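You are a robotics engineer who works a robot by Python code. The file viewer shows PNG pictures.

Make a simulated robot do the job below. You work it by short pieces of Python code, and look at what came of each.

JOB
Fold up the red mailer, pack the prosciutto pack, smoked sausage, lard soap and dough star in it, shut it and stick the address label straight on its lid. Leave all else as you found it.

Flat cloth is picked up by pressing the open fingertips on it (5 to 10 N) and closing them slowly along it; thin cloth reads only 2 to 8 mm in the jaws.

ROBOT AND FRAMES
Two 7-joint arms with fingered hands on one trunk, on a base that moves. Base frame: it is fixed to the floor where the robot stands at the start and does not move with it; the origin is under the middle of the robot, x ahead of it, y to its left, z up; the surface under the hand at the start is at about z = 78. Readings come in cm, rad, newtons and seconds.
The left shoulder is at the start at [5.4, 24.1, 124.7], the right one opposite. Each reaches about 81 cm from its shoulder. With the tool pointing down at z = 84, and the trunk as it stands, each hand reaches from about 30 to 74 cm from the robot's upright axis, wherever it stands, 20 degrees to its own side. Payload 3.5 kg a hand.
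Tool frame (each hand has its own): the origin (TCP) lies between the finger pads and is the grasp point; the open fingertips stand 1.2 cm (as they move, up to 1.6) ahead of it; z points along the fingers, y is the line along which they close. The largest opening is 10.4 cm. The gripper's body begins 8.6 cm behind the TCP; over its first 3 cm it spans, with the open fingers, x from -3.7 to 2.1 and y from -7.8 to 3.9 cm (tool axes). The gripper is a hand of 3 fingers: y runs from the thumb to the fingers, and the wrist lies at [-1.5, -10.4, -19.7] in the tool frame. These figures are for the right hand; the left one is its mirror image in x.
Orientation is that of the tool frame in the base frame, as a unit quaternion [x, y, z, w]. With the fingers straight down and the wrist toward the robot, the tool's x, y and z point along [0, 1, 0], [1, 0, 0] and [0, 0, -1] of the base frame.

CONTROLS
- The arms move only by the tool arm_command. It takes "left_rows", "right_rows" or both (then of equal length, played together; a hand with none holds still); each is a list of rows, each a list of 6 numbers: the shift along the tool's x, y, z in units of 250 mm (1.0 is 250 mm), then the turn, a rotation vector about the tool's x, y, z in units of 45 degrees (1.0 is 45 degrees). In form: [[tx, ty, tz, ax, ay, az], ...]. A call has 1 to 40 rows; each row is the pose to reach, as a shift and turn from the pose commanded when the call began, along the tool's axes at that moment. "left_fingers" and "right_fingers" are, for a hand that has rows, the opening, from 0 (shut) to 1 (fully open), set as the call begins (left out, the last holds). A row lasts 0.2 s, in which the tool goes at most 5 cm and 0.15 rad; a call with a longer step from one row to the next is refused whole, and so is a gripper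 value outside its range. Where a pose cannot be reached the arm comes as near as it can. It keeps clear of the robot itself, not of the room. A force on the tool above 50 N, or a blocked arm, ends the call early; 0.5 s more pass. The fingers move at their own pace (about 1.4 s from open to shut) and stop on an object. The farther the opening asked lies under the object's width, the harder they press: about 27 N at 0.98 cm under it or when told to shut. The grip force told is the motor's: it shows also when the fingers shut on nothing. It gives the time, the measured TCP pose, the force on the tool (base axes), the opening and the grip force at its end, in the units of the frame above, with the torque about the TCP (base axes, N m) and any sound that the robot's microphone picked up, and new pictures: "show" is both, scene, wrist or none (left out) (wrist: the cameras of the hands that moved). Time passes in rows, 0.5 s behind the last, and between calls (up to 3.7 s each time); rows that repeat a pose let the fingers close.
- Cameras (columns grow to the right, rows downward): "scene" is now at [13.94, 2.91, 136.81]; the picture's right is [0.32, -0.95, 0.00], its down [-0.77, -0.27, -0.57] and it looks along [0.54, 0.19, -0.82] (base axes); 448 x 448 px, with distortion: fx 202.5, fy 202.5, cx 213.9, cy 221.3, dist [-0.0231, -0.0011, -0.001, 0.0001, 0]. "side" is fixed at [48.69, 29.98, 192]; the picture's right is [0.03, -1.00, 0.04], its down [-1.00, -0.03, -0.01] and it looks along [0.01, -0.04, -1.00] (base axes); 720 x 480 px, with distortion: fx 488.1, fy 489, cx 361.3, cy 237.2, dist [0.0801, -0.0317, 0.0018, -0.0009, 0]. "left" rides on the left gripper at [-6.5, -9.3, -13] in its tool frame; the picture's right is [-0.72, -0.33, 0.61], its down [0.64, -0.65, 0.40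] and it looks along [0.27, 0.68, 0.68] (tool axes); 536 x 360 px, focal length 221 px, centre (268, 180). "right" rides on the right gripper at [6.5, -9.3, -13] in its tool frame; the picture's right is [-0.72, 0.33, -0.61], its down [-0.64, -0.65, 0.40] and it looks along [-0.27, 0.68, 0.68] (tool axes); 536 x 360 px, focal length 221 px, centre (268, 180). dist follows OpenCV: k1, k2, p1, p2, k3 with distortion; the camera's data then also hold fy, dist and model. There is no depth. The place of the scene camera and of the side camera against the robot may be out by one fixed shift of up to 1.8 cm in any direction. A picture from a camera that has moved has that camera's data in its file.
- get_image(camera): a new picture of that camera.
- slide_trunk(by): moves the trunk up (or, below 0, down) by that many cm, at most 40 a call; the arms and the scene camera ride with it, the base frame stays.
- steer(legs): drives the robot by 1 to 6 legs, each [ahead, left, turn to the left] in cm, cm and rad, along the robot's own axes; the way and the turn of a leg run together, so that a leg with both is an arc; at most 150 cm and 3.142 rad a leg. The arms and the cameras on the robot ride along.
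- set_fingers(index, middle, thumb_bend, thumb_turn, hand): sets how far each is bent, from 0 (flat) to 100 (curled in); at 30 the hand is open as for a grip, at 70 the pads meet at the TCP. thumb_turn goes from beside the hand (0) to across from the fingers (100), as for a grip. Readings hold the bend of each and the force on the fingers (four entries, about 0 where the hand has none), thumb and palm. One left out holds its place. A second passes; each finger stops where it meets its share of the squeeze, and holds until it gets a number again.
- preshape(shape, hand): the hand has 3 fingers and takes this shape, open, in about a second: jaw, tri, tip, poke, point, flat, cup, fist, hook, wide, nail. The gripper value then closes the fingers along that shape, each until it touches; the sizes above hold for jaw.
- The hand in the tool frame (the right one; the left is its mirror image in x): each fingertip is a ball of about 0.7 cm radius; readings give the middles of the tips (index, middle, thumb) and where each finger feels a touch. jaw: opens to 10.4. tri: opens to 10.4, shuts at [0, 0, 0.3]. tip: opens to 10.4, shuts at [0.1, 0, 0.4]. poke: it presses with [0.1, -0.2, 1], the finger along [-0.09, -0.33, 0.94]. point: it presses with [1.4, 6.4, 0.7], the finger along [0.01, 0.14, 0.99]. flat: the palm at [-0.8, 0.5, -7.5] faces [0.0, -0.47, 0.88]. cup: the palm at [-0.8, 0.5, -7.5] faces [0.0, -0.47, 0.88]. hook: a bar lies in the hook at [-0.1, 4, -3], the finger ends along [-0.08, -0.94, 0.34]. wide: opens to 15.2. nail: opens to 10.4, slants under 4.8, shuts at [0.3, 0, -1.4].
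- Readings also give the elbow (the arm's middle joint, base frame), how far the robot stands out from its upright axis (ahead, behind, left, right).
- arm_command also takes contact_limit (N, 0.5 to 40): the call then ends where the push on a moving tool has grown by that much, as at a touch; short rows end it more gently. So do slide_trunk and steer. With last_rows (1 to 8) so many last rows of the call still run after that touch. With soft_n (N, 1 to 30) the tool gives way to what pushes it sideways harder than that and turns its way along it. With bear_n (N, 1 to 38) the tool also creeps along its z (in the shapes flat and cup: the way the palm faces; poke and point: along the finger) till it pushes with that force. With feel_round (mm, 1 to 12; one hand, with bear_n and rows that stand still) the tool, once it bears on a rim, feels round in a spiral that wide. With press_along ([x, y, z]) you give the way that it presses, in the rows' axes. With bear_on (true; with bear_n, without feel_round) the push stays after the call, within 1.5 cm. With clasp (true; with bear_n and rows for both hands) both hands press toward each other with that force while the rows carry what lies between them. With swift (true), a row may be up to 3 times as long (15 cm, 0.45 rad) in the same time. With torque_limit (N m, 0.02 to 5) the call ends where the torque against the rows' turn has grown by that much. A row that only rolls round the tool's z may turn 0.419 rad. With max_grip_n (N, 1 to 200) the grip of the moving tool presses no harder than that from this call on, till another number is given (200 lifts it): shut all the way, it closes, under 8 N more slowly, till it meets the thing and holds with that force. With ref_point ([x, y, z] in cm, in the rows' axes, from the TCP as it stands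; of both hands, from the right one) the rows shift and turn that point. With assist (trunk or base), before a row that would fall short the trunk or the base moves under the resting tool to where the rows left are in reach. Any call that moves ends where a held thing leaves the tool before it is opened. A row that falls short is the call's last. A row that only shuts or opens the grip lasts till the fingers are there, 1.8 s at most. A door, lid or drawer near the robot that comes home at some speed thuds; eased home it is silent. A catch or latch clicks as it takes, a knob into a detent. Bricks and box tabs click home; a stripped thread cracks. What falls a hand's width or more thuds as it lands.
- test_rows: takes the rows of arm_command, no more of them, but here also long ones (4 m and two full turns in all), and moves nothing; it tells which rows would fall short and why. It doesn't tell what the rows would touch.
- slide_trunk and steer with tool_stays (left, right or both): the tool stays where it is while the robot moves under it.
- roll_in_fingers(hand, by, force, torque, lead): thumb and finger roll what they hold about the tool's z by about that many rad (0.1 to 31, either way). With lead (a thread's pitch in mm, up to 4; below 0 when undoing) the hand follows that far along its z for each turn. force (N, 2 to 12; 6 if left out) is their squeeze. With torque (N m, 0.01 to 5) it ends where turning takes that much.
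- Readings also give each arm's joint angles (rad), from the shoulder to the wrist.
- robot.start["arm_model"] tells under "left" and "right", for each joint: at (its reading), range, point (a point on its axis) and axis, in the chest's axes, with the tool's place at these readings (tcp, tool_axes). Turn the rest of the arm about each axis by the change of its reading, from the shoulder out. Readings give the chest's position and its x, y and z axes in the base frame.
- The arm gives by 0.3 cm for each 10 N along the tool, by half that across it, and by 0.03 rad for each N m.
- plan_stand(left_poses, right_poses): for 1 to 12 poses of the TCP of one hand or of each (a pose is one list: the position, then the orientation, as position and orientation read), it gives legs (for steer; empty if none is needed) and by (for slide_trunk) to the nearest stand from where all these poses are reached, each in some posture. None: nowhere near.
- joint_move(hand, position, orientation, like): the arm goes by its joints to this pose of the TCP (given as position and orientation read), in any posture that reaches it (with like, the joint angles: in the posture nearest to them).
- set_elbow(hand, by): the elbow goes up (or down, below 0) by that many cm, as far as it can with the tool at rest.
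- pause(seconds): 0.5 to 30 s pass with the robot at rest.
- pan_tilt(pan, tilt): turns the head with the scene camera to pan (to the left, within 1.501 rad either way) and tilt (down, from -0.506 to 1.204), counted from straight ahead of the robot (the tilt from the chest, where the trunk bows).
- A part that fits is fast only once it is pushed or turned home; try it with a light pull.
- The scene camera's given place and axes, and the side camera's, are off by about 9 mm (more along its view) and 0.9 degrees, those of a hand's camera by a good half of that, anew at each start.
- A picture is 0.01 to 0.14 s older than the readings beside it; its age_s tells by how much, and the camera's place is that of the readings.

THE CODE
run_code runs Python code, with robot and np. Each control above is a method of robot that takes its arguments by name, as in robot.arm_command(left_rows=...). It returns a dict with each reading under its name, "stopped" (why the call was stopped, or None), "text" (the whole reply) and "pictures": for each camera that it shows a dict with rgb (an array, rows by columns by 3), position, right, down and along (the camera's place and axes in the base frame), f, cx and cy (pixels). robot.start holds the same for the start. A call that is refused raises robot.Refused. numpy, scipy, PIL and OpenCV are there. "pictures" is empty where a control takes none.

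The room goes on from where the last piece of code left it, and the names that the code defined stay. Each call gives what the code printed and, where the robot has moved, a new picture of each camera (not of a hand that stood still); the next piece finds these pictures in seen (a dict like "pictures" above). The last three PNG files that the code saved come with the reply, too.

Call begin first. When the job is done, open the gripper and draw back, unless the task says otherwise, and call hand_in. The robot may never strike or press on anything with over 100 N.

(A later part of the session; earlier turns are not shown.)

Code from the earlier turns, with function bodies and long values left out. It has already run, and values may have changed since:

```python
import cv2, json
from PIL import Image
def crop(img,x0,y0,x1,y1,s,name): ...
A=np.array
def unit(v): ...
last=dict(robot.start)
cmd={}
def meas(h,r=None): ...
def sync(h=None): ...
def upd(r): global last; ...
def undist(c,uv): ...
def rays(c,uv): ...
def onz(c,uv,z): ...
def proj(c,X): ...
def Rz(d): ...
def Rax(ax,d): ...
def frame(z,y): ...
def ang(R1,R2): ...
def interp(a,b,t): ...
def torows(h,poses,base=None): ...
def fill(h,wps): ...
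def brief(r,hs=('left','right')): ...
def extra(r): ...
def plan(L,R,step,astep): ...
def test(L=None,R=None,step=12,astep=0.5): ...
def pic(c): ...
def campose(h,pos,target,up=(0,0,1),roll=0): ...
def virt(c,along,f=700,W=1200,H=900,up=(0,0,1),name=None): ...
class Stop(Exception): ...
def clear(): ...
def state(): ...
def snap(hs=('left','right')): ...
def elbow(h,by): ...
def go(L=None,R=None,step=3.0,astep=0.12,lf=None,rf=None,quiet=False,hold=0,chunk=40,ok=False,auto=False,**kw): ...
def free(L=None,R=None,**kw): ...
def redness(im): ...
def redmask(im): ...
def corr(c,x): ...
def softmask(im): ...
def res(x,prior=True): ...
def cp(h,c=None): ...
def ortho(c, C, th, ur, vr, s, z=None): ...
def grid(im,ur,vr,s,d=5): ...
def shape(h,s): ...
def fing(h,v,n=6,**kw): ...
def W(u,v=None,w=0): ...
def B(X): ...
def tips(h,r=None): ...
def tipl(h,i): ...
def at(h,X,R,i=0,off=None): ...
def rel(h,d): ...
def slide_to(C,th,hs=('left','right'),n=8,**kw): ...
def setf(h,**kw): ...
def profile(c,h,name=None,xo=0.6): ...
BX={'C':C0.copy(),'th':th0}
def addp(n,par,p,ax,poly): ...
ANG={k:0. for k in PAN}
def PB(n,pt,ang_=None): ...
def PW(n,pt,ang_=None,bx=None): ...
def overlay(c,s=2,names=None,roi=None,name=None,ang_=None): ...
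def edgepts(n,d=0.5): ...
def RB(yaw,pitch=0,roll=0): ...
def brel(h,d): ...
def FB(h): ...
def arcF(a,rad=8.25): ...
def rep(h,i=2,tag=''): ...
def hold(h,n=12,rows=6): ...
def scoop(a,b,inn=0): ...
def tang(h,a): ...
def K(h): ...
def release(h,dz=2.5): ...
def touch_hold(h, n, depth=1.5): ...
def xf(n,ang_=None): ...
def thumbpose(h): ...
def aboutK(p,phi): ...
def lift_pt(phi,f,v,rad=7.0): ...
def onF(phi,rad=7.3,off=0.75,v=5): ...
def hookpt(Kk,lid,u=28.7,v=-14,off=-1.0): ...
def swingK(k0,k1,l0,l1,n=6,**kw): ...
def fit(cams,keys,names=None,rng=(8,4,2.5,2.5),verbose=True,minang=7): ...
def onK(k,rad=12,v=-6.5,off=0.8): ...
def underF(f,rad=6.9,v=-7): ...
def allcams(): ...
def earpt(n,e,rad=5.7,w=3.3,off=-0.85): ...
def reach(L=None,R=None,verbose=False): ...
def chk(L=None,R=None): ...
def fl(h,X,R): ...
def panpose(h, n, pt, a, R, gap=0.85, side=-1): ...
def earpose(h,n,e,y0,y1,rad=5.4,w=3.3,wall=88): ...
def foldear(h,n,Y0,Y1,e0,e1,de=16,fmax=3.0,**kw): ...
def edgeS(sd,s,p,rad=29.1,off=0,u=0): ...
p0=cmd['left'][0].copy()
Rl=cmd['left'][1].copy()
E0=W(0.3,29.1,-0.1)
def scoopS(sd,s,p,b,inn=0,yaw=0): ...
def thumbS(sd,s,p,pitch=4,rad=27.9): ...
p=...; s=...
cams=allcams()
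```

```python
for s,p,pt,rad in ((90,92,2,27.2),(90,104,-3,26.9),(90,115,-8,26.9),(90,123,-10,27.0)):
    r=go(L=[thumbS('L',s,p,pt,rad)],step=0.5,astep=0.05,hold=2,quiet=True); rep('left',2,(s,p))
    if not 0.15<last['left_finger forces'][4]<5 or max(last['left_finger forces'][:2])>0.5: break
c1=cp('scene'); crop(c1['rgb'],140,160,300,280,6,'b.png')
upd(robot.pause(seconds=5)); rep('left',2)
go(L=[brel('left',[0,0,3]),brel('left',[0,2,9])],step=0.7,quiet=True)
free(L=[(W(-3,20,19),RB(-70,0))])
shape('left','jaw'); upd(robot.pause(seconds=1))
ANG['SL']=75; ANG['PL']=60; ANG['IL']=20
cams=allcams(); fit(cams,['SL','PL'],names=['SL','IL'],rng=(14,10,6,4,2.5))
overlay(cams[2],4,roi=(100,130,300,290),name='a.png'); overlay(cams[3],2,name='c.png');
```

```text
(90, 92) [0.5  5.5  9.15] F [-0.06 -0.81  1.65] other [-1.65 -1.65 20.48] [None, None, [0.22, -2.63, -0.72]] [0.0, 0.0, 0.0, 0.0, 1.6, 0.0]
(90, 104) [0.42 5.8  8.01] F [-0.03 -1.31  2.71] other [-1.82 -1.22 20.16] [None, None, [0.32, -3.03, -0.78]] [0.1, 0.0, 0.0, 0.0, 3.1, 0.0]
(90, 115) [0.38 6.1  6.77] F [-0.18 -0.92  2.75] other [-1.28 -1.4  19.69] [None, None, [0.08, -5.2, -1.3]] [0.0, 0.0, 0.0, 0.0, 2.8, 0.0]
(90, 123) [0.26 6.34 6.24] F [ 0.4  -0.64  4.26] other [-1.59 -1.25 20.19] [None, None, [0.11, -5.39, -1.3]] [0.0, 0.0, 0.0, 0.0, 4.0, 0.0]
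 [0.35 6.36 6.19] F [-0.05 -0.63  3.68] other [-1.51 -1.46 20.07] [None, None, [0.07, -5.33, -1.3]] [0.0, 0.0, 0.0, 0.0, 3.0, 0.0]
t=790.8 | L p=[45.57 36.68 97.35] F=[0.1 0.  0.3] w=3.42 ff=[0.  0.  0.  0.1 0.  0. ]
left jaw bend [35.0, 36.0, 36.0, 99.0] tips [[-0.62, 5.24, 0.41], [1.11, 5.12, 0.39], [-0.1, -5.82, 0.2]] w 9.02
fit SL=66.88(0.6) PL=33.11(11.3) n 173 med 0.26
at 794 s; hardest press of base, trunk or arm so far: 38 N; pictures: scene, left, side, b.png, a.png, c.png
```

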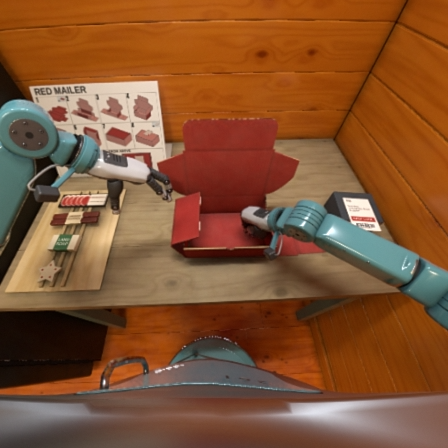

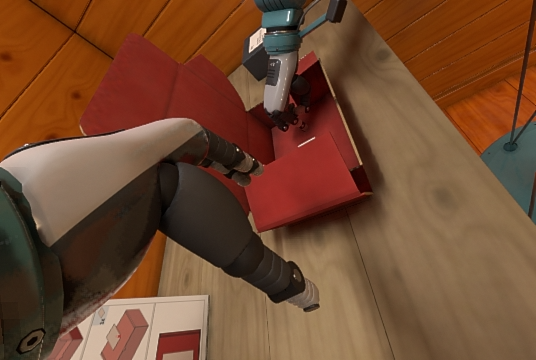

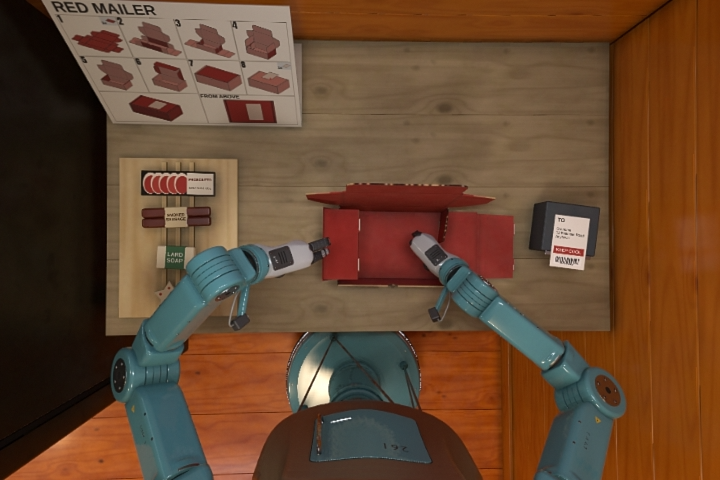

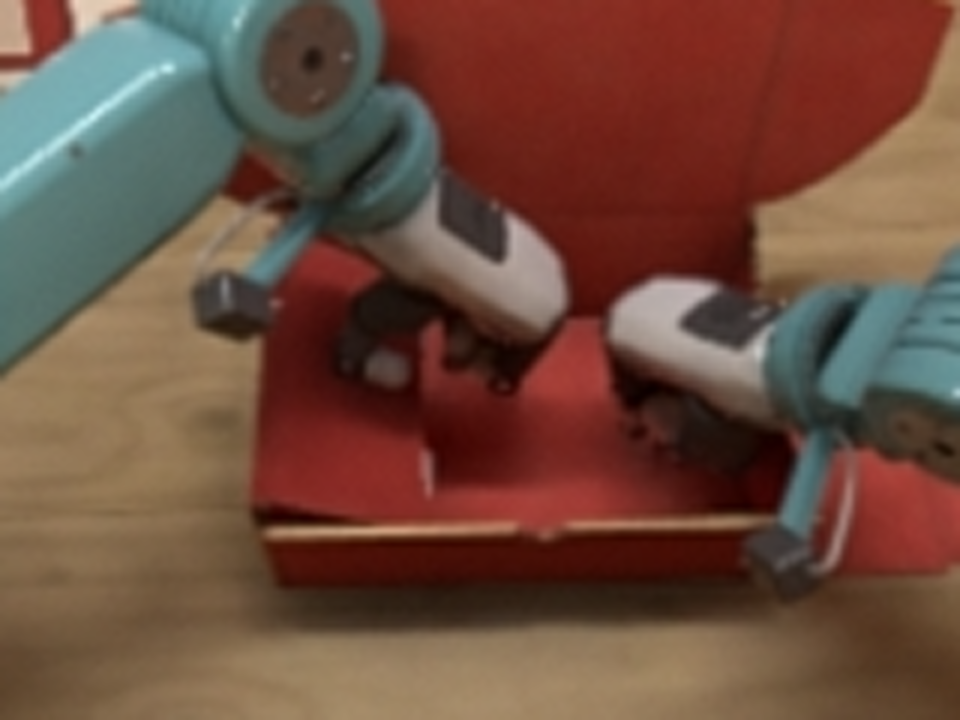

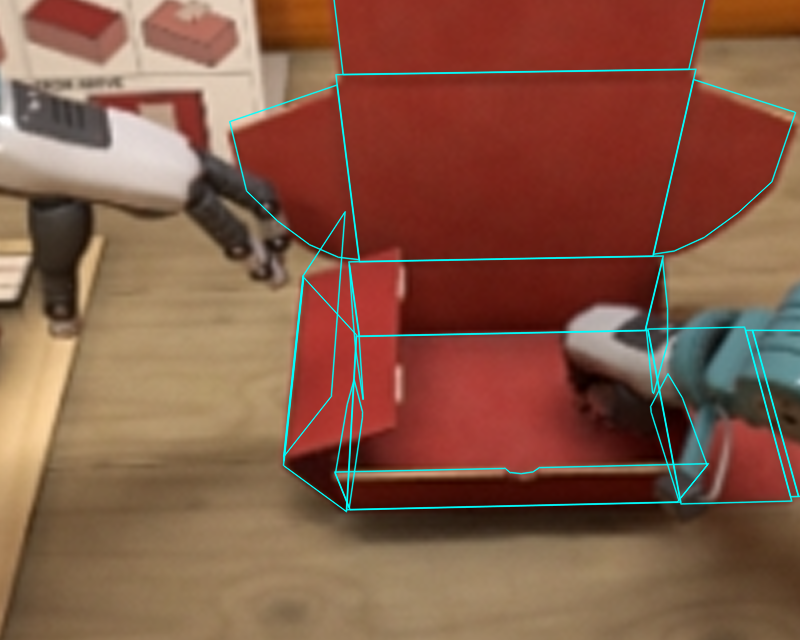

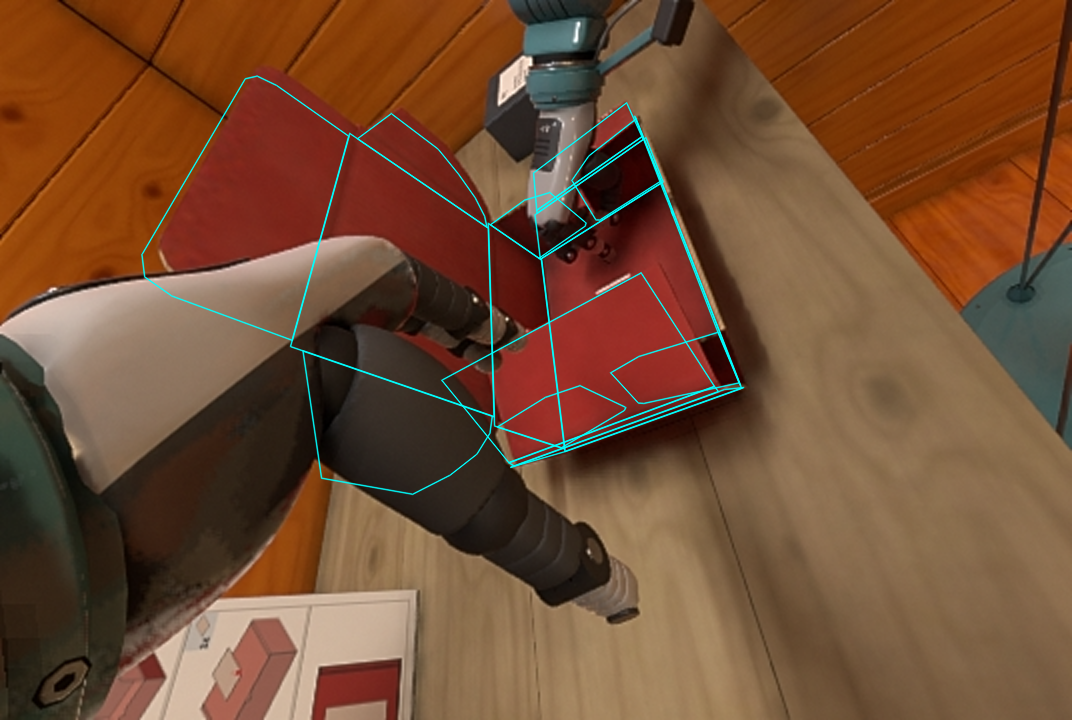

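```python
def tri(obs):
    M=np.zeros((3,3)); b=np.zeros(3)
    for c,uv in obs:
        d=unit(rays(c,uv)[0]); Pm=np.eye(3)-np.outer(d,d); M+=Pm; b+=Pm@c['position']
    return np.linalg.solve(M,b)
e1=B(tri([(cams[2],(199.6,192.1)),(cams[0],(358.5,209))])); e2=B(tri([(cams[2],(199.1,236.6)),(cams[0],(358,279))])); print(e1,e2)
def sideang(sd,s,p):
    a=dict(ANG); a['S'+sd]=s; a['P'+sd]=min(90,p*0.7); a['I'+sd]=p-a['P'+sd]; return a
for p in (80,90,100): print(p,PB('IL',[0,29.1,0],sideang('L',67,p)))
def straddle(sd,s,p,rt,rf,ot=1.0,of=1.0,u=0.2):
    sg=1 if sd=='L' else -1; a=sideang(sd,s,p)
    T=PB('S'+sd,[u,sg*(12.3+rt),-ot],a); Fp=PB('I'+sd,[u,sg*(21.15+rf),-of],a)
    d=Fp-T; L=np.linalg.norm(d); pitch=np.degrees(np.arctan2(d[2],-sg*d[1]))
    R=RB(-sg*90,pitch)
    return (W((T+Fp)/2)-R[:,2]*0.33,R),max(0,(L-1.5)/10.4),pitch,T,Fp
SEQ=[(67,90,6.8,4.3,1.7,1.7),(78,92,6.6,4.6,1,1),(88,98,6.4,5.0,1,1),(90,112,6.0,5.3,1,1),(90,126,5.4,5.4,1,1),(90,140,4.8,5.4,1,1),(90,152,4.2,5.4,1,1),(90,163,3.6,5.3,1,1),(90,172,3.2,5.3,1,1)]
for q in SEQ:
    ps,o,pt,T,Fp=straddle('L',*q); print(q[:2],'open %.2f pitch %.0f'%(o*10.4,pt),T,Fp)
print(reach(L=[straddle('L',*q)[0] for q in SEQ]))
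```

```text
[ 7.37  7.91 11.09] [-7.46  7.77 11.25]
80 [ 0.    8.53 12.43]
90 [ 0.    7.82 11.16]
100 [0.   7.34 9.79]
(67, 90) open 5.88 pitch 51 [ 0.2  16.52  5.6 ] [ 0.2  11.84 11.3 ]
(78, 92) open 5.26 pitch 36 [ 0.2  14.65  6.25] [ 0.2   9.18 10.22]
(88, 98) open 5.56 pitch 22 [ 0.2  13.52  6.36] [0.2  6.96 8.96]
(90, 112) open 5.50 pitch 11 [ 0.2 13.3  6. ] [0.2  6.42 7.31]
(90, 126) open 5.08 pitch 4 [ 0.2 13.3  5.4] [0.2  6.74 5.9 ]
(90, 140) open 4.34 pitch -0 [ 0.2 13.3  4.8] [0.2  7.46 4.76]
(90, 152) open 3.52 pitch -3 [ 0.2 13.3  4.2] [0.2  8.28 3.95]
(90, 163) open 2.61 pitch -2 [ 0.2 13.3  3.6] [0.2  9.19 3.47]
(90, 172) open 1.83 pitch -1 [ 0.2 13.3  3.2] [0.2  9.97 3.14]
True
at 796 s; hardest press of base, trunk or arm so far: 38 N; pictures: scene, side
```

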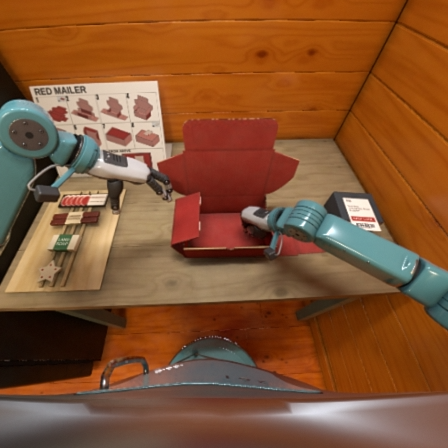

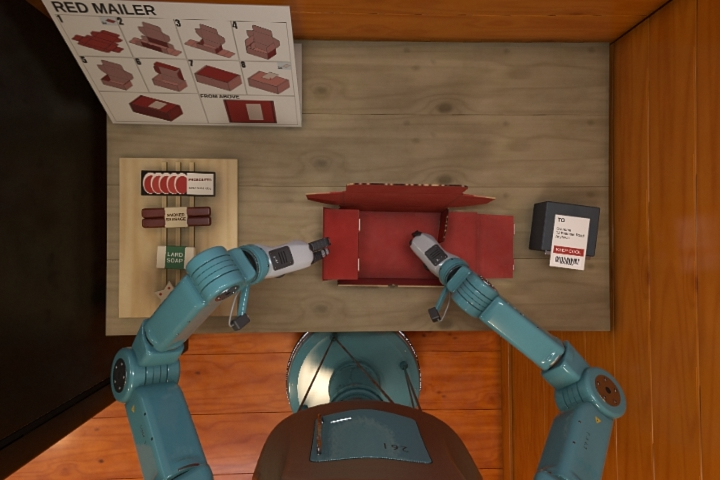

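```python
SEQ[0]=(67,90,7.3,4.7,1.5,1.4)
ps,o,pt,T,Fp=straddle('L',*SEQ[0]); print(o*10.4,pt)
fing('left',0.53,n=5)
free(L=[(ps[0]+A([0,2,6]),ps[1]),ps],step=1.5); state()
def rollsteps(sd,seq,fmax=9):
    h='left' if sd=='L' else 'right'
    for q in seq:
        ps,o,pt,T,Fp=straddle(sd,*q)
        kw={} if abs(o*10.4-last[h+'_width'])<0.45 else {('lf' if h=='left' else 'rf'):o}
        go(**{K(h):[ps]},step=0.4,astep=0.04,hold=3,quiet=True,**kw)
        tp=B(tips(h)); print(q[:2],'w',last[h+'_width'],'idx',tp[0],'mid',tp[1],'th',tp[2],'F',FB(h),last[h+'_finger forces'])
        if max(last[h+'_finger forces'])>fmax: return False
    return True
rollsteps('L',SEQ[1:6])
c1=cp('scene'); crop(c1['rgb'],140,160,300,280,6,'b.png')
```

```text
5.7271600057856 44.27549191533293
left 0.53 bend [49.0, 49.0, 50.0, 100.0] tips [[-0.58, 3.53, 0.41], [1.08, 3.39, 0.41], [-0.06, -3.55, 0.29]] w 5.37 g 0.0 F [-0.6, 0.4, 0.1] ff [0.0, 0.0, 0.0, 0.0, 0.0, 0.0]
t=805.1 | L p=[48.58 30.69 87.13] F=[ 0.4  0.4 -0.3] w=5.37 ff=[0.1 0.  0.  0.  0.1 0.1]
left [48.58 30.69 87.13] z [ 0.01 -0.69 -0.72] y [ 0.01 -0.72  0.69] elb [22.28, 54.52, 96.31] q [0.578, 0.302, -0.269, 1.196, 1.792, -1.438, -1.532] jaw 5.37
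right [48.02 10.36 79.26] z [ 0.06  0.04 -1.  ] y [0.79 0.61 0.07] elb [21.61, -19.22, 101.03] q [0.679, 0.688, -1.035, 1.827, 0.583, -0.867, 0.363] poke 0.01
clear [20.68  9.42] chest [4.89, 22.06, 121.31]
(78, 92) w 5.54 idx [-0.24  8.82 10.02] mid [1.39 8.82 9.98] th [ 0.3 14.7  5.9] F [0.11 0.11 0.44] [0.0, 0.3, 0.0, 0.0, 0.1, 0.0]
(88, 98) w 5.5 idx [-0.22  6.89  8.59] mid [1.41 6.89 8.56] th [ 0.34 13.61  6.06] F [0.   0.21 0.18] [0.0, 0.6, 0.1, 0.1, 0.3, 0.0]
(90, 112) w 5.49 idx [-0.26  6.35  7.01] mid [1.37 6.36 6.97] th [ 0.36 13.3   5.84] F [0.11 0.22 0.88] [0.1, 1.0, 0.0, 0.0, 0.0, 0.0]
(90, 126) w 5.49 idx [-0.27  6.37  5.62] mid [1.36 6.39 5.59] th [ 0.34 13.41  5.22] F [ 0.16 -0.09  1.38] [0.1, 1.4, 0.0, 0.0, 0.0, 0.0]
(90, 140) w 3.87 idx [-0.42  7.83  4.39] mid [1.4  7.85 4.41] th [ 0.18 13.14  4.62] F [-0.09  1.26  1.7 ] [1.3, 0.4, 0.0, 0.1, 2.5, 0.1]
at 815 s; hardest press of base, trunk or arm so far: 38 N; pictures: scene, left, side, b.png
```

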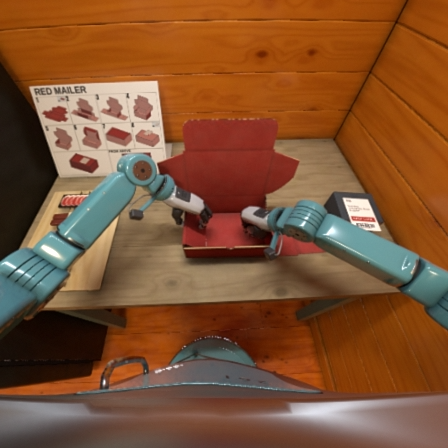

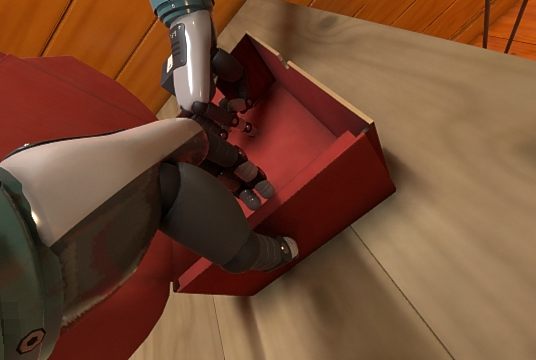

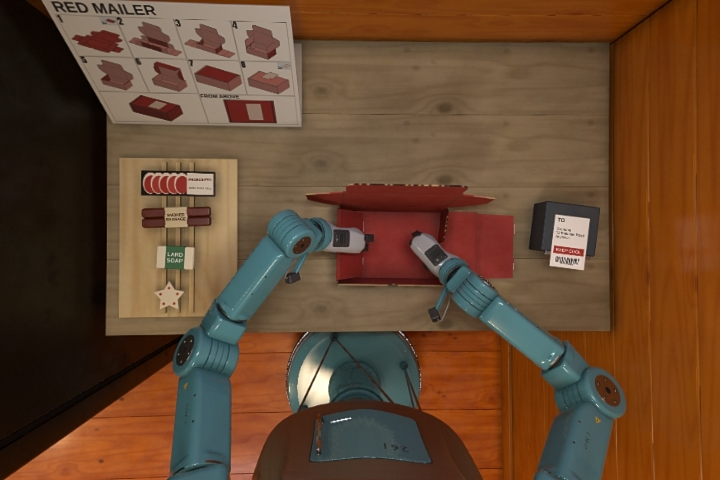

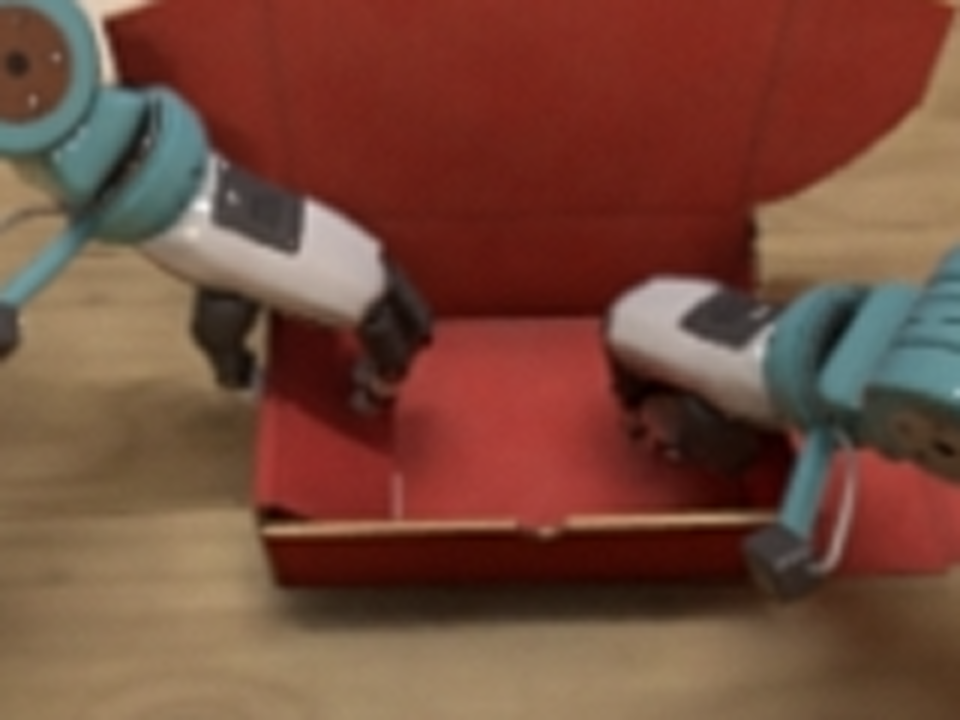

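```python
rollsteps('L',SEQ[6:],fmax=14)
c1=cp('right'); crop(c1['rgb'],60,0,330,140,5,'b.png')
```

```text
t=816.0 STOP:stopped in row 5 (left hand): the held thing left the tool; the commanded pose is now the measured one | L p=[48.85 27.43 82.62] F=[ 0.6 -0.5  0.4] w=4.34 ff=[0.4 0.9 0.  0.  0.  0. ]
   > stopped in row 5 (left hand): the held thing left the tool; the commanded pose is now the measured one
Traceback (most recent call last):
  File "code80", line 2, in <module>
    rollsteps('L',SEQ[6:],fmax=14)
    ~~~~~~~~~^^^^^^^^^^^^^^^^^^^^^
  File "code79", line 11, in rollsteps
    go(**{K(h):[ps]},step=0.4,astep=0.04,hold=3,quiet=True,**kw)
    ~~^^^^^^^^^^^^^^^^^^^^^^^^^^^^^^^^^^^^^^^^^^^^^^^^^^^^^^^^^^
  File "code11", line 25, in go
    raise Stop(r['stopped'])
Stop: stopped in row 5 (left hand): the held thing left the tool; the commanded pose is now the measured one
at 816 s; hardest press of base, trunk or arm so far: 38 N; pictures: scene, left, side
```

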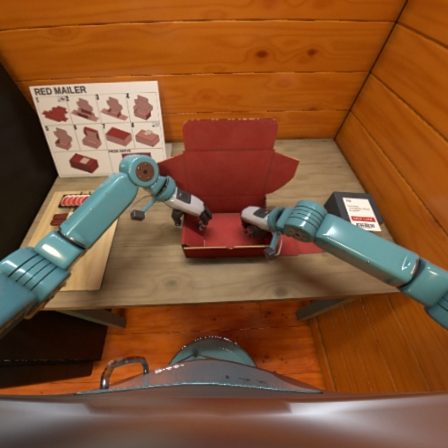

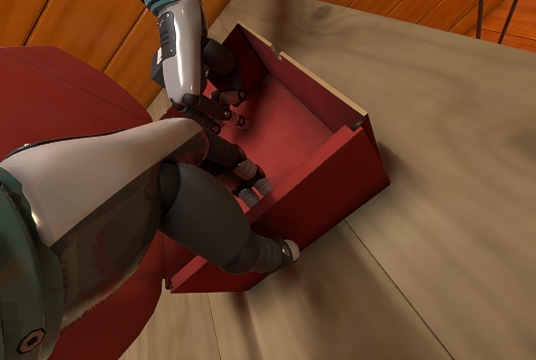

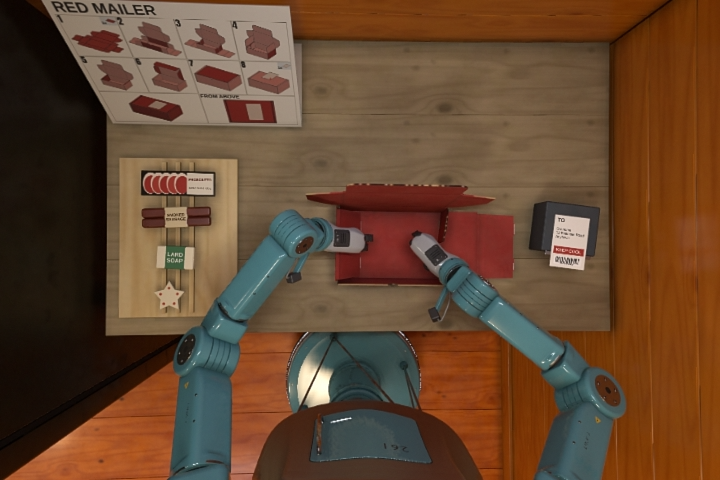

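```python
def rollsteps(sd,seq,fmax=9):
    h='left' if sd=='L' else 'right'
    for q in seq:
        ps,o,pt,T,Fp=straddle(sd,*q)
        kw={} if abs(o*10.4-last[h+'_width'])<0.45 else {('lf' if h=='left' else 'rf'):o}
        for i in range(2):
            r=go(**{K(h):[ps]},step=0.4,astep=0.04,hold=3,quiet=True,ok=True,**kw); kw={}
            if not r['stopped']: break
            if 'left the tool' not in r['stopped']: raise Stop(r['stopped'])
        tp=B(tips(h)); print(q[:2],'w',last[h+'_width'],'idx',tp[0],'mid',tp[1],'th',tp[2],'F',FB(h),last[h+'_finger forces'])
        if max(last[h+'_finger forces'])>fmax: return False
    return True
print(last['right_force'],last.get('right_still pressing with'))
hold('right',20)
rollsteps('L',SEQ[6:],fmax=14)
c1=cp('right'); crop(c1['rgb'],60,0,330,140,5,'b.png')
```

```text
[-1.2, -1.8, 19.3] 20
t=817.5 | R p=[48.02 10.36 79.26] F=[-0.9 -1.4 21.3] w=0.01 ff=[21.4  0.   0.1  0.   0.   0. ]
(90, 152) w 3.18 idx [-0.28  8.83  4.03] mid [1.44 8.81 4.02] th [ 0.29 13.05  4.33] F [ 0.68  0.91 -0.13] [1.6, 0.2, 0.0, 0.0, 4.9, 0.0]
(90, 163) w 2.62 idx [-0.5   9.13  3.66] mid [1.18 9.06 3.62] th [ 0.11 13.19  3.82] F [0.26 2.45 2.89] [0.8, 0.4, 0.0, 0.0, 0.9, 0.0]
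(90, 172) w 2.14 idx [-0.38 10.07  3.28] mid [1.29 9.96 3.36] th [ 0.14 13.1   3.5 ] F [-1.57  1.57  5.41] [4.5, 1.9, 0.1, 0.0, 6.6, 0.0]
at 822 s; hardest press of base, trunk or arm so far: 38 N; pictures: scene, left, side, b.png
```

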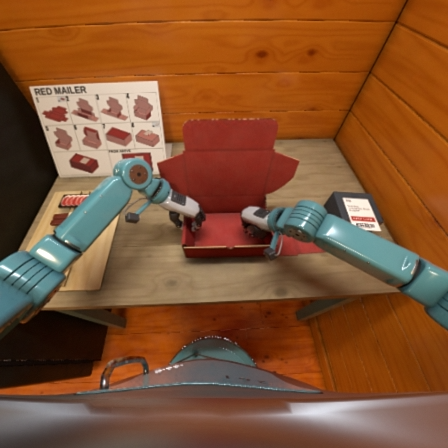

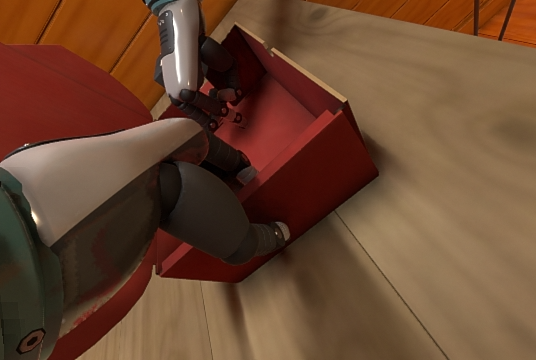

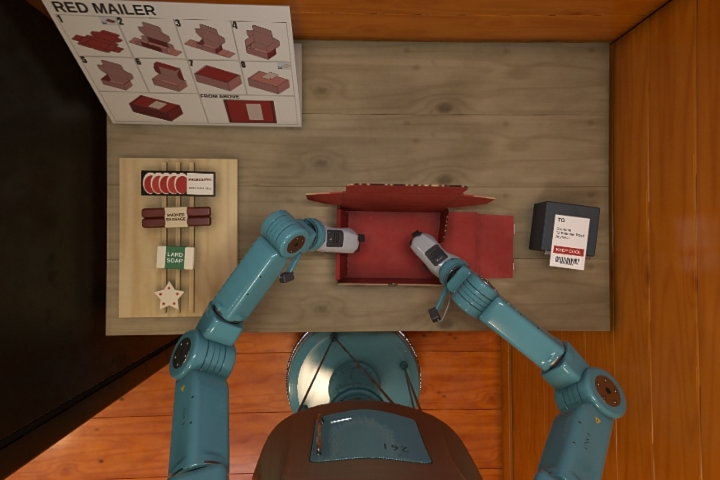

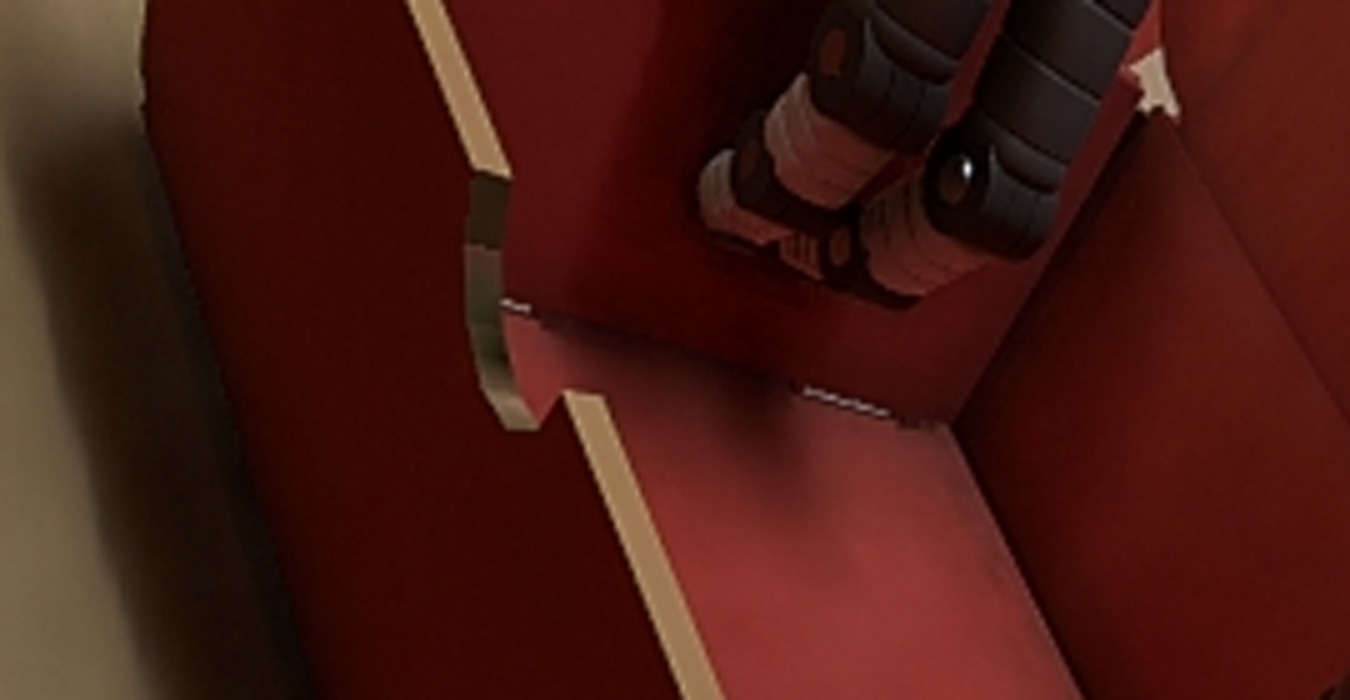

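```python
r=go(L=[(W(0.2,11.9,3.9),RB(-90,0))],step=0.15,hold=6,lf=0.0,ok=True); print(r['text'])
tp=B(tips('left')); print(tp)
c1=cp('right'); crop(c1['rgb'],60,0,330,140,5,'b.png')
```

```text
t=824.2 | L p=[48.65 28.72 82.03] F=[-0.1  2.2  0.7] w=1.14 ff=[11.4  6.2  0.1  0.1 20.4  0. ]
t: 824.2
left_position: [48.65, 28.72, 82.03]
left_orientation: [1.0, 0.007, 0.0, -0.001]
left_force: [-0.1, 2.2, 0.7]
left_mean force: [-0.1, 2.94, 0.12]
left_wrist_torque: [-0.03, -0.01, -0.02]
left_width: 1.14
left_gripper_force: 27.3
left_shape: jaw
left_bend: [70.0, 69.0, 66.0, 100.0]
left_finger forces: [11.4, 6.2, 0.1, 0.1, 20.4, 0.0]
left_fingertips: [[-0.66, 1.01, 0.3], [1.17, 1.01, 0.18], [-0.01, -0.74, 0.07]]
left_touch: [[-0.68, 0.55, 0.38], [1.02, 0.58, 0.22], [0.0, -0.43, 0.05]]
left_joint angles: [0.759, 0.304, -0.689, 1.415, 1.138, -1.381, -0.963]
left_elbow: [26.08, 53.52, 98.95]
right_position: [48.04, 10.36, 79.25]
right_orientation: [0.439, 0.898, 0.032, 0.017]
right_force: [-1.3, -1.8, 21.1]
right_mean force: [-1.05, -1.48, 21.36]
right_still pressing with: 20
right_wrist_torque: [0.16, -0.03, -0.02]
right_width: 0.01
right_gripper_force: 0.0
right_shape: poke
right_bend: [69.0, 93.0, 100.0, 100.0]
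right_finger forces: [21.4, 0.0, 0.0, 0.1, 0.0, 0.0]
right_fingertips: [[0.18, 0.29, 0.4], [-0.93, -0.37, -4.73], [0.61, -0.32, -4.08]]
right_touch: [[0.4, 0.72, 1.11], -, -]
right_joint angles: [0.677, 0.688, -1.035, 1.827, 0.581, -0.866, 0.363]
right_elbow: [21.51, -19.24, 100.95]
left joints allow a turn about the tool's z of: [1.396, -2.094]
trunk travel left (down, up): [-30.8, 44.6]
robot x, y, heading: [0.79, 21.92, 0.005]
stands out: [54.4, 24.0, 38.9, 48.7]
chest position: [4.9, 22.09, 121.31]
chest axes: [[0.9928, 0.0019, -0.12], [-0.0019, 1.0, -0.0004], [0.12, 0.0006, 0.9928]]
head pan, tilt: [0.0, 0.96]
hardest press of base, trunk or arm so far: 38 N
stops so far: 1
[[-0.54 10.96  3.4 ]
 [ 1.29 10.96  3.52]
 [ 0.11 12.71  3.63]]
at 824 s; hardest press of base, trunk or arm so far: 38 N; pictures: scene, left, side, b.png
```

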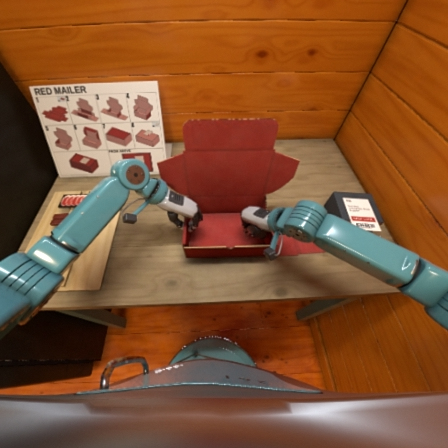

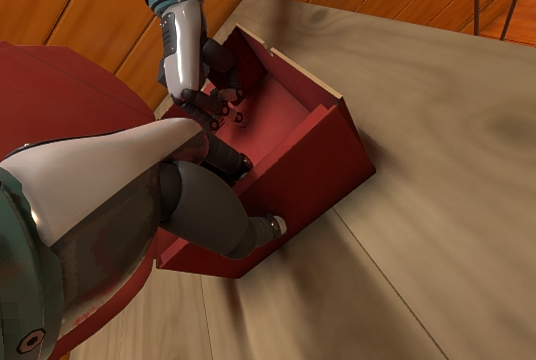

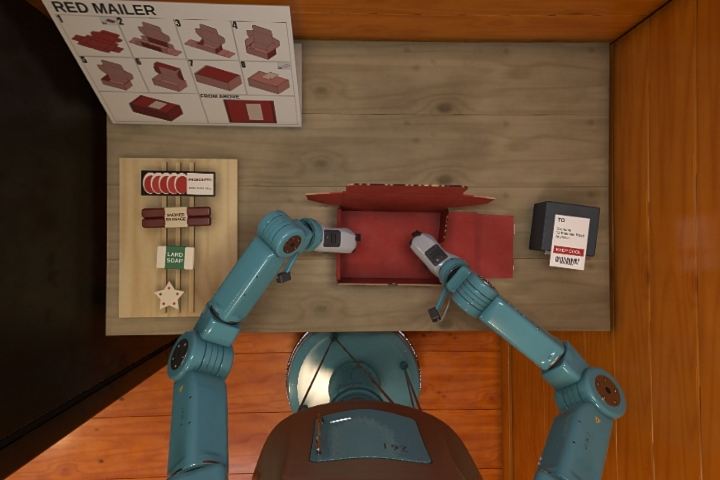

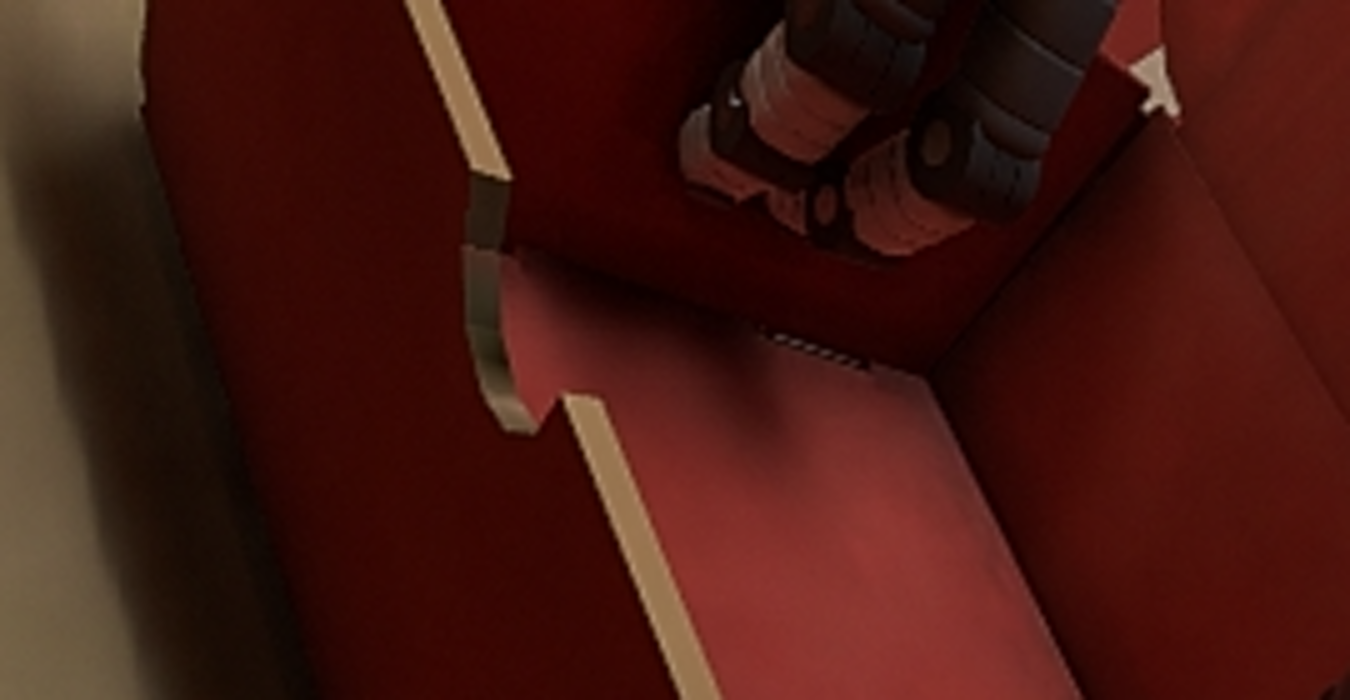

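```python
r=upd(robot.pause(seconds=4)); extra(r); print(last['left_width'])
ims=[cp('right')['rgb'][0:140,60:330]]
r=go(L=[(None,None)],hold=6,lf=0.25,ok=True); print(B(tips('left')))
ims.append(cp('right')['rgb'][0:140,60:330])
Image.fromarray(cv2.resize(np.clip(np.vstack(ims)*1.8,0,255).astype(np.uint8),None,fx=4,fy=4,interpolation=cv2.INTER_CUBIC)).save('b.png')
```

```text
1.15
t=830.6 | L p=[48.71 28.58 82.23] F=[-0.1  0.8 -0.5] w=2.54 ff=[0.  0.1 0.  0.  0.  0. ]
[[-0.4   9.87  3.5 ]
 [ 1.28  9.89  3.51]
 [ 0.16 13.92  3.63]]
at 831 s; hardest press of base, trunk or arm so far: 38 N; pictures: scene, left, side, b.png
```

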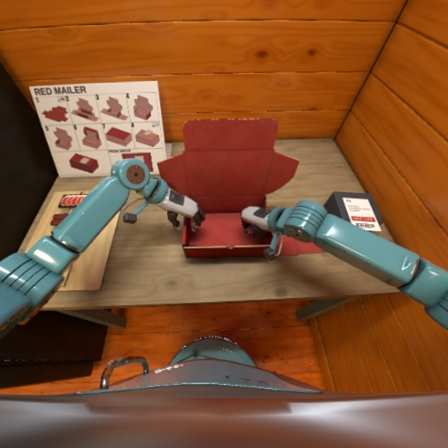

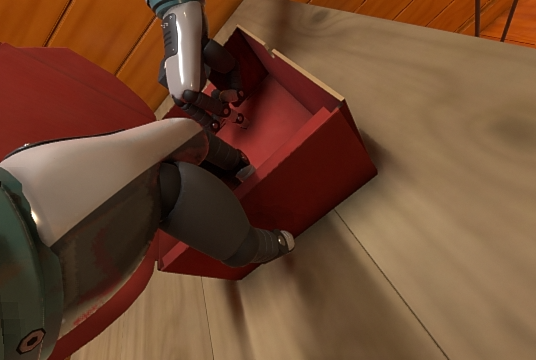

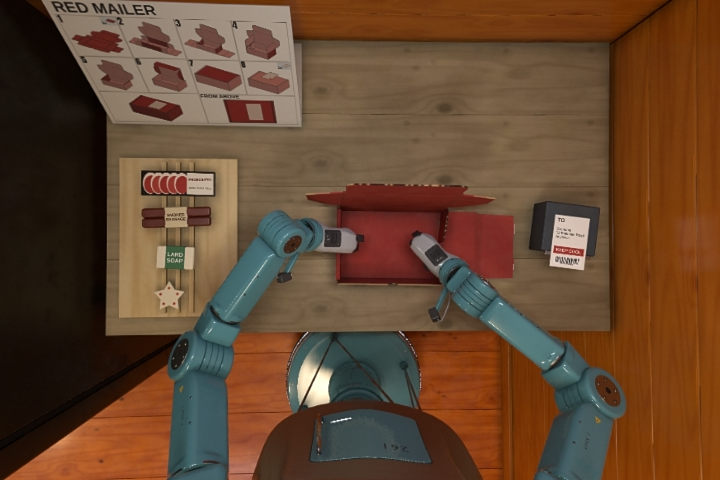

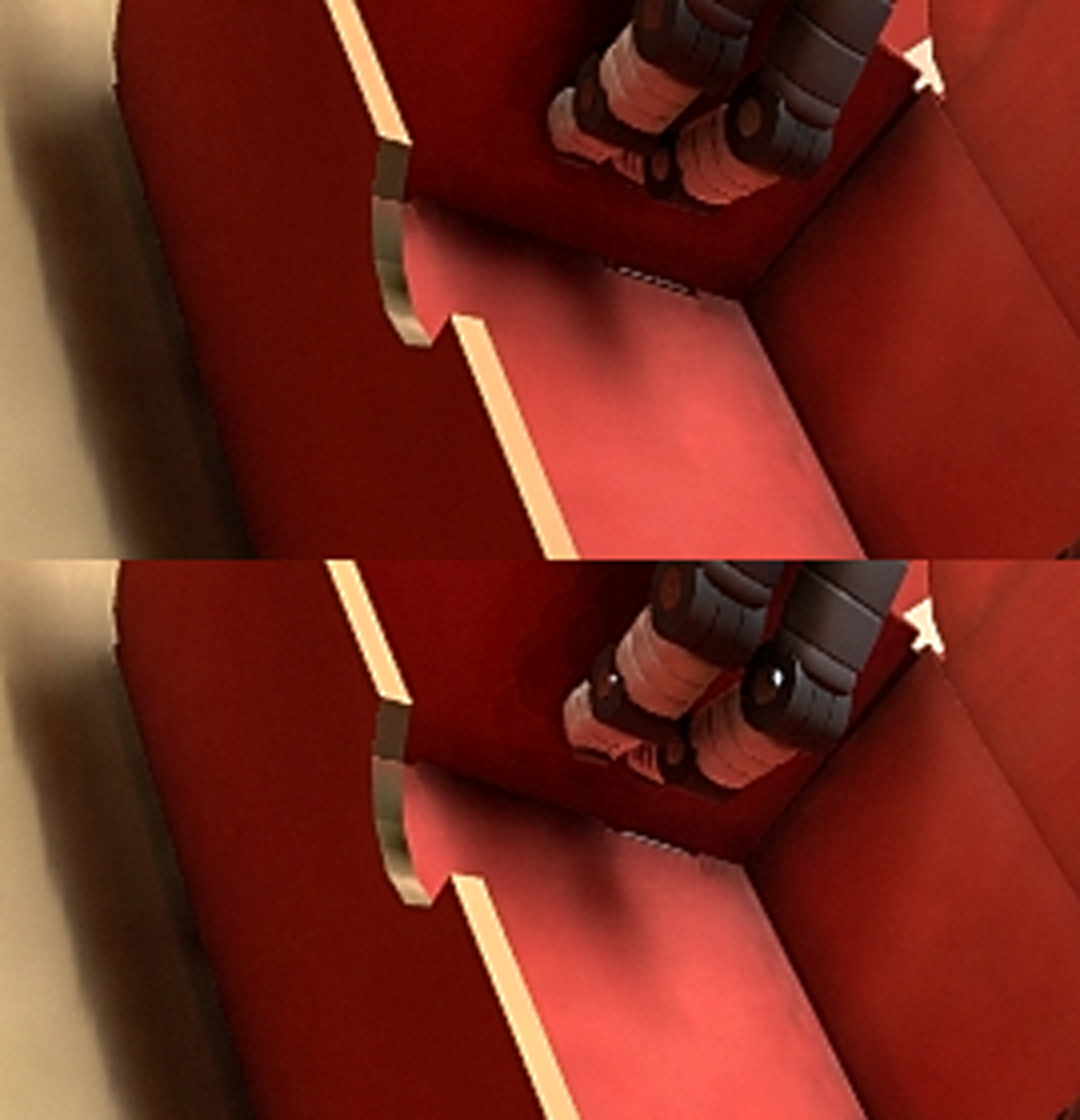

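```python
ANG['SL']=90; ANG['PL']=90; ANG['IL']=90
release('right',2.5)
free(R=[at('right',W(-1,-4,12),cmd['right'][1]),at('right',W(-3,-14,15),RB(50))],quiet=True)
go(L=[(W(0.2,12.0,5.0),RB(-90,0))],quiet=True)
fing('left',0,n=5,max_grip_n=20)
go(L=[rel('left',[0,0,0.3])],quiet=True)
slide_to([47.3,30.5],0,hs=('left',),step=0.8,hold=1)
go(L=[rel('left',[0,0,-0.3])],hold=2)
fing('left',0.3,n=6,max_grip_n=200)
free(L=[rel('left',[0,0,8]),(W(-2,10,15),RB(-50))])
cams=allcams(); fit([cams[0],cams[2]],['x','y','th'],names=['SR','IR','base','F'],rng=(16,10,6,4,2.5)); fit([cams[0],cams[2]],['x','y','th','K','lid','F'],rng=(10,6,4,2.5))
overlay(cams[0],5,roi=(230,160,500,310),name='a.png'); crop(cams[1]['rgb'],100,0,400,200,4,'b.png'); state()
```

```text
t=831.8 | R p=[47.82 10.06 80.72] F=[ 0.1 -0.2  0.3] w=0.01 ff=[0.  0.1 0.  0.1 0.  0.1] ERR 1.10/0.021
right elbow [20.59, -24.33, 105.75] [20.58  4.02] None
left 0 bend [68.0, 68.0, 69.0, 100.0] tips [[-0.53, 0.96, 0.31], [0.96, 1.12, 0.26], [-0.05, -0.88, 0.26]] w 0.66 g 19.9 F [0.4, -0.2, -1.2] ff [12.0, 5.6, 0.0, 0.0, 17.6, 0.1]
t=844.9 | L p=[47.43 42.32 83.77] F=[ 0.7 -0.6 -0.1] w=0.65 ff=[11.1  6.5  0.1  0.  17.7  0. ]
t=845.6 | L p=[47.43 42.23 83.26] F=[ 1.2 -0.3 -0.6] w=0.58 ff=[11.9  5.9  0.   0.  17.7  0. ]
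left 0.3 bend [58.0, 59.0, 58.0, 100.0] tips [[-0.61, 2.26, 0.4], [1.04, 2.19, 0.43], [0.0, -2.41, 0.25]] w 3.16 g 0.1 F [0.0, -0.1, -0.2] ff [0.1, 0.1, 0.0, 0.1, 0.0, 0.0]
t=851.5 | L p=[45.35 40.57 93.32] F=[ 1.1 -1.   0.4] w=3.16 ff=[0. 0. 0. 0. 0. 0.]
fit x=47.10(0.1) y=30.23(0.1) th=0.09(0.3) n 249 med 0.28
fit x=47.10(0.1) y=30.44(0.1) th=0.06(0.2) K=85.19(1.5) lid=-0.05(2.1) F=87.48(0.9) n 517 med 0.33
left [45.35 40.57 93.32] z [-0.  0. -1.] y [ 0.64 -0.77 -0.  ] elb [19.72, 64.39, 100.34] q [0.572, 0.689, -0.405, 2.1, 1.019, -1.457, -0.119] jaw 3.16
right [45.99  2.89 93.48] z [ 0.01 -0.   -1.  ] y [0.63 0.77 0.  ] elb [20.59, -24.33, 105.75] q [0.723, 0.892, -0.641, 2.077, 1.14, -1.239, -0.047] poke 0.01
clear [9.48 3.92] chest [5.16, 22.04, 121.48]
at 852 s; hardest press of base, trunk or arm so far: 38 N; pictures: scene, right, left, side, a.png, b.png
```

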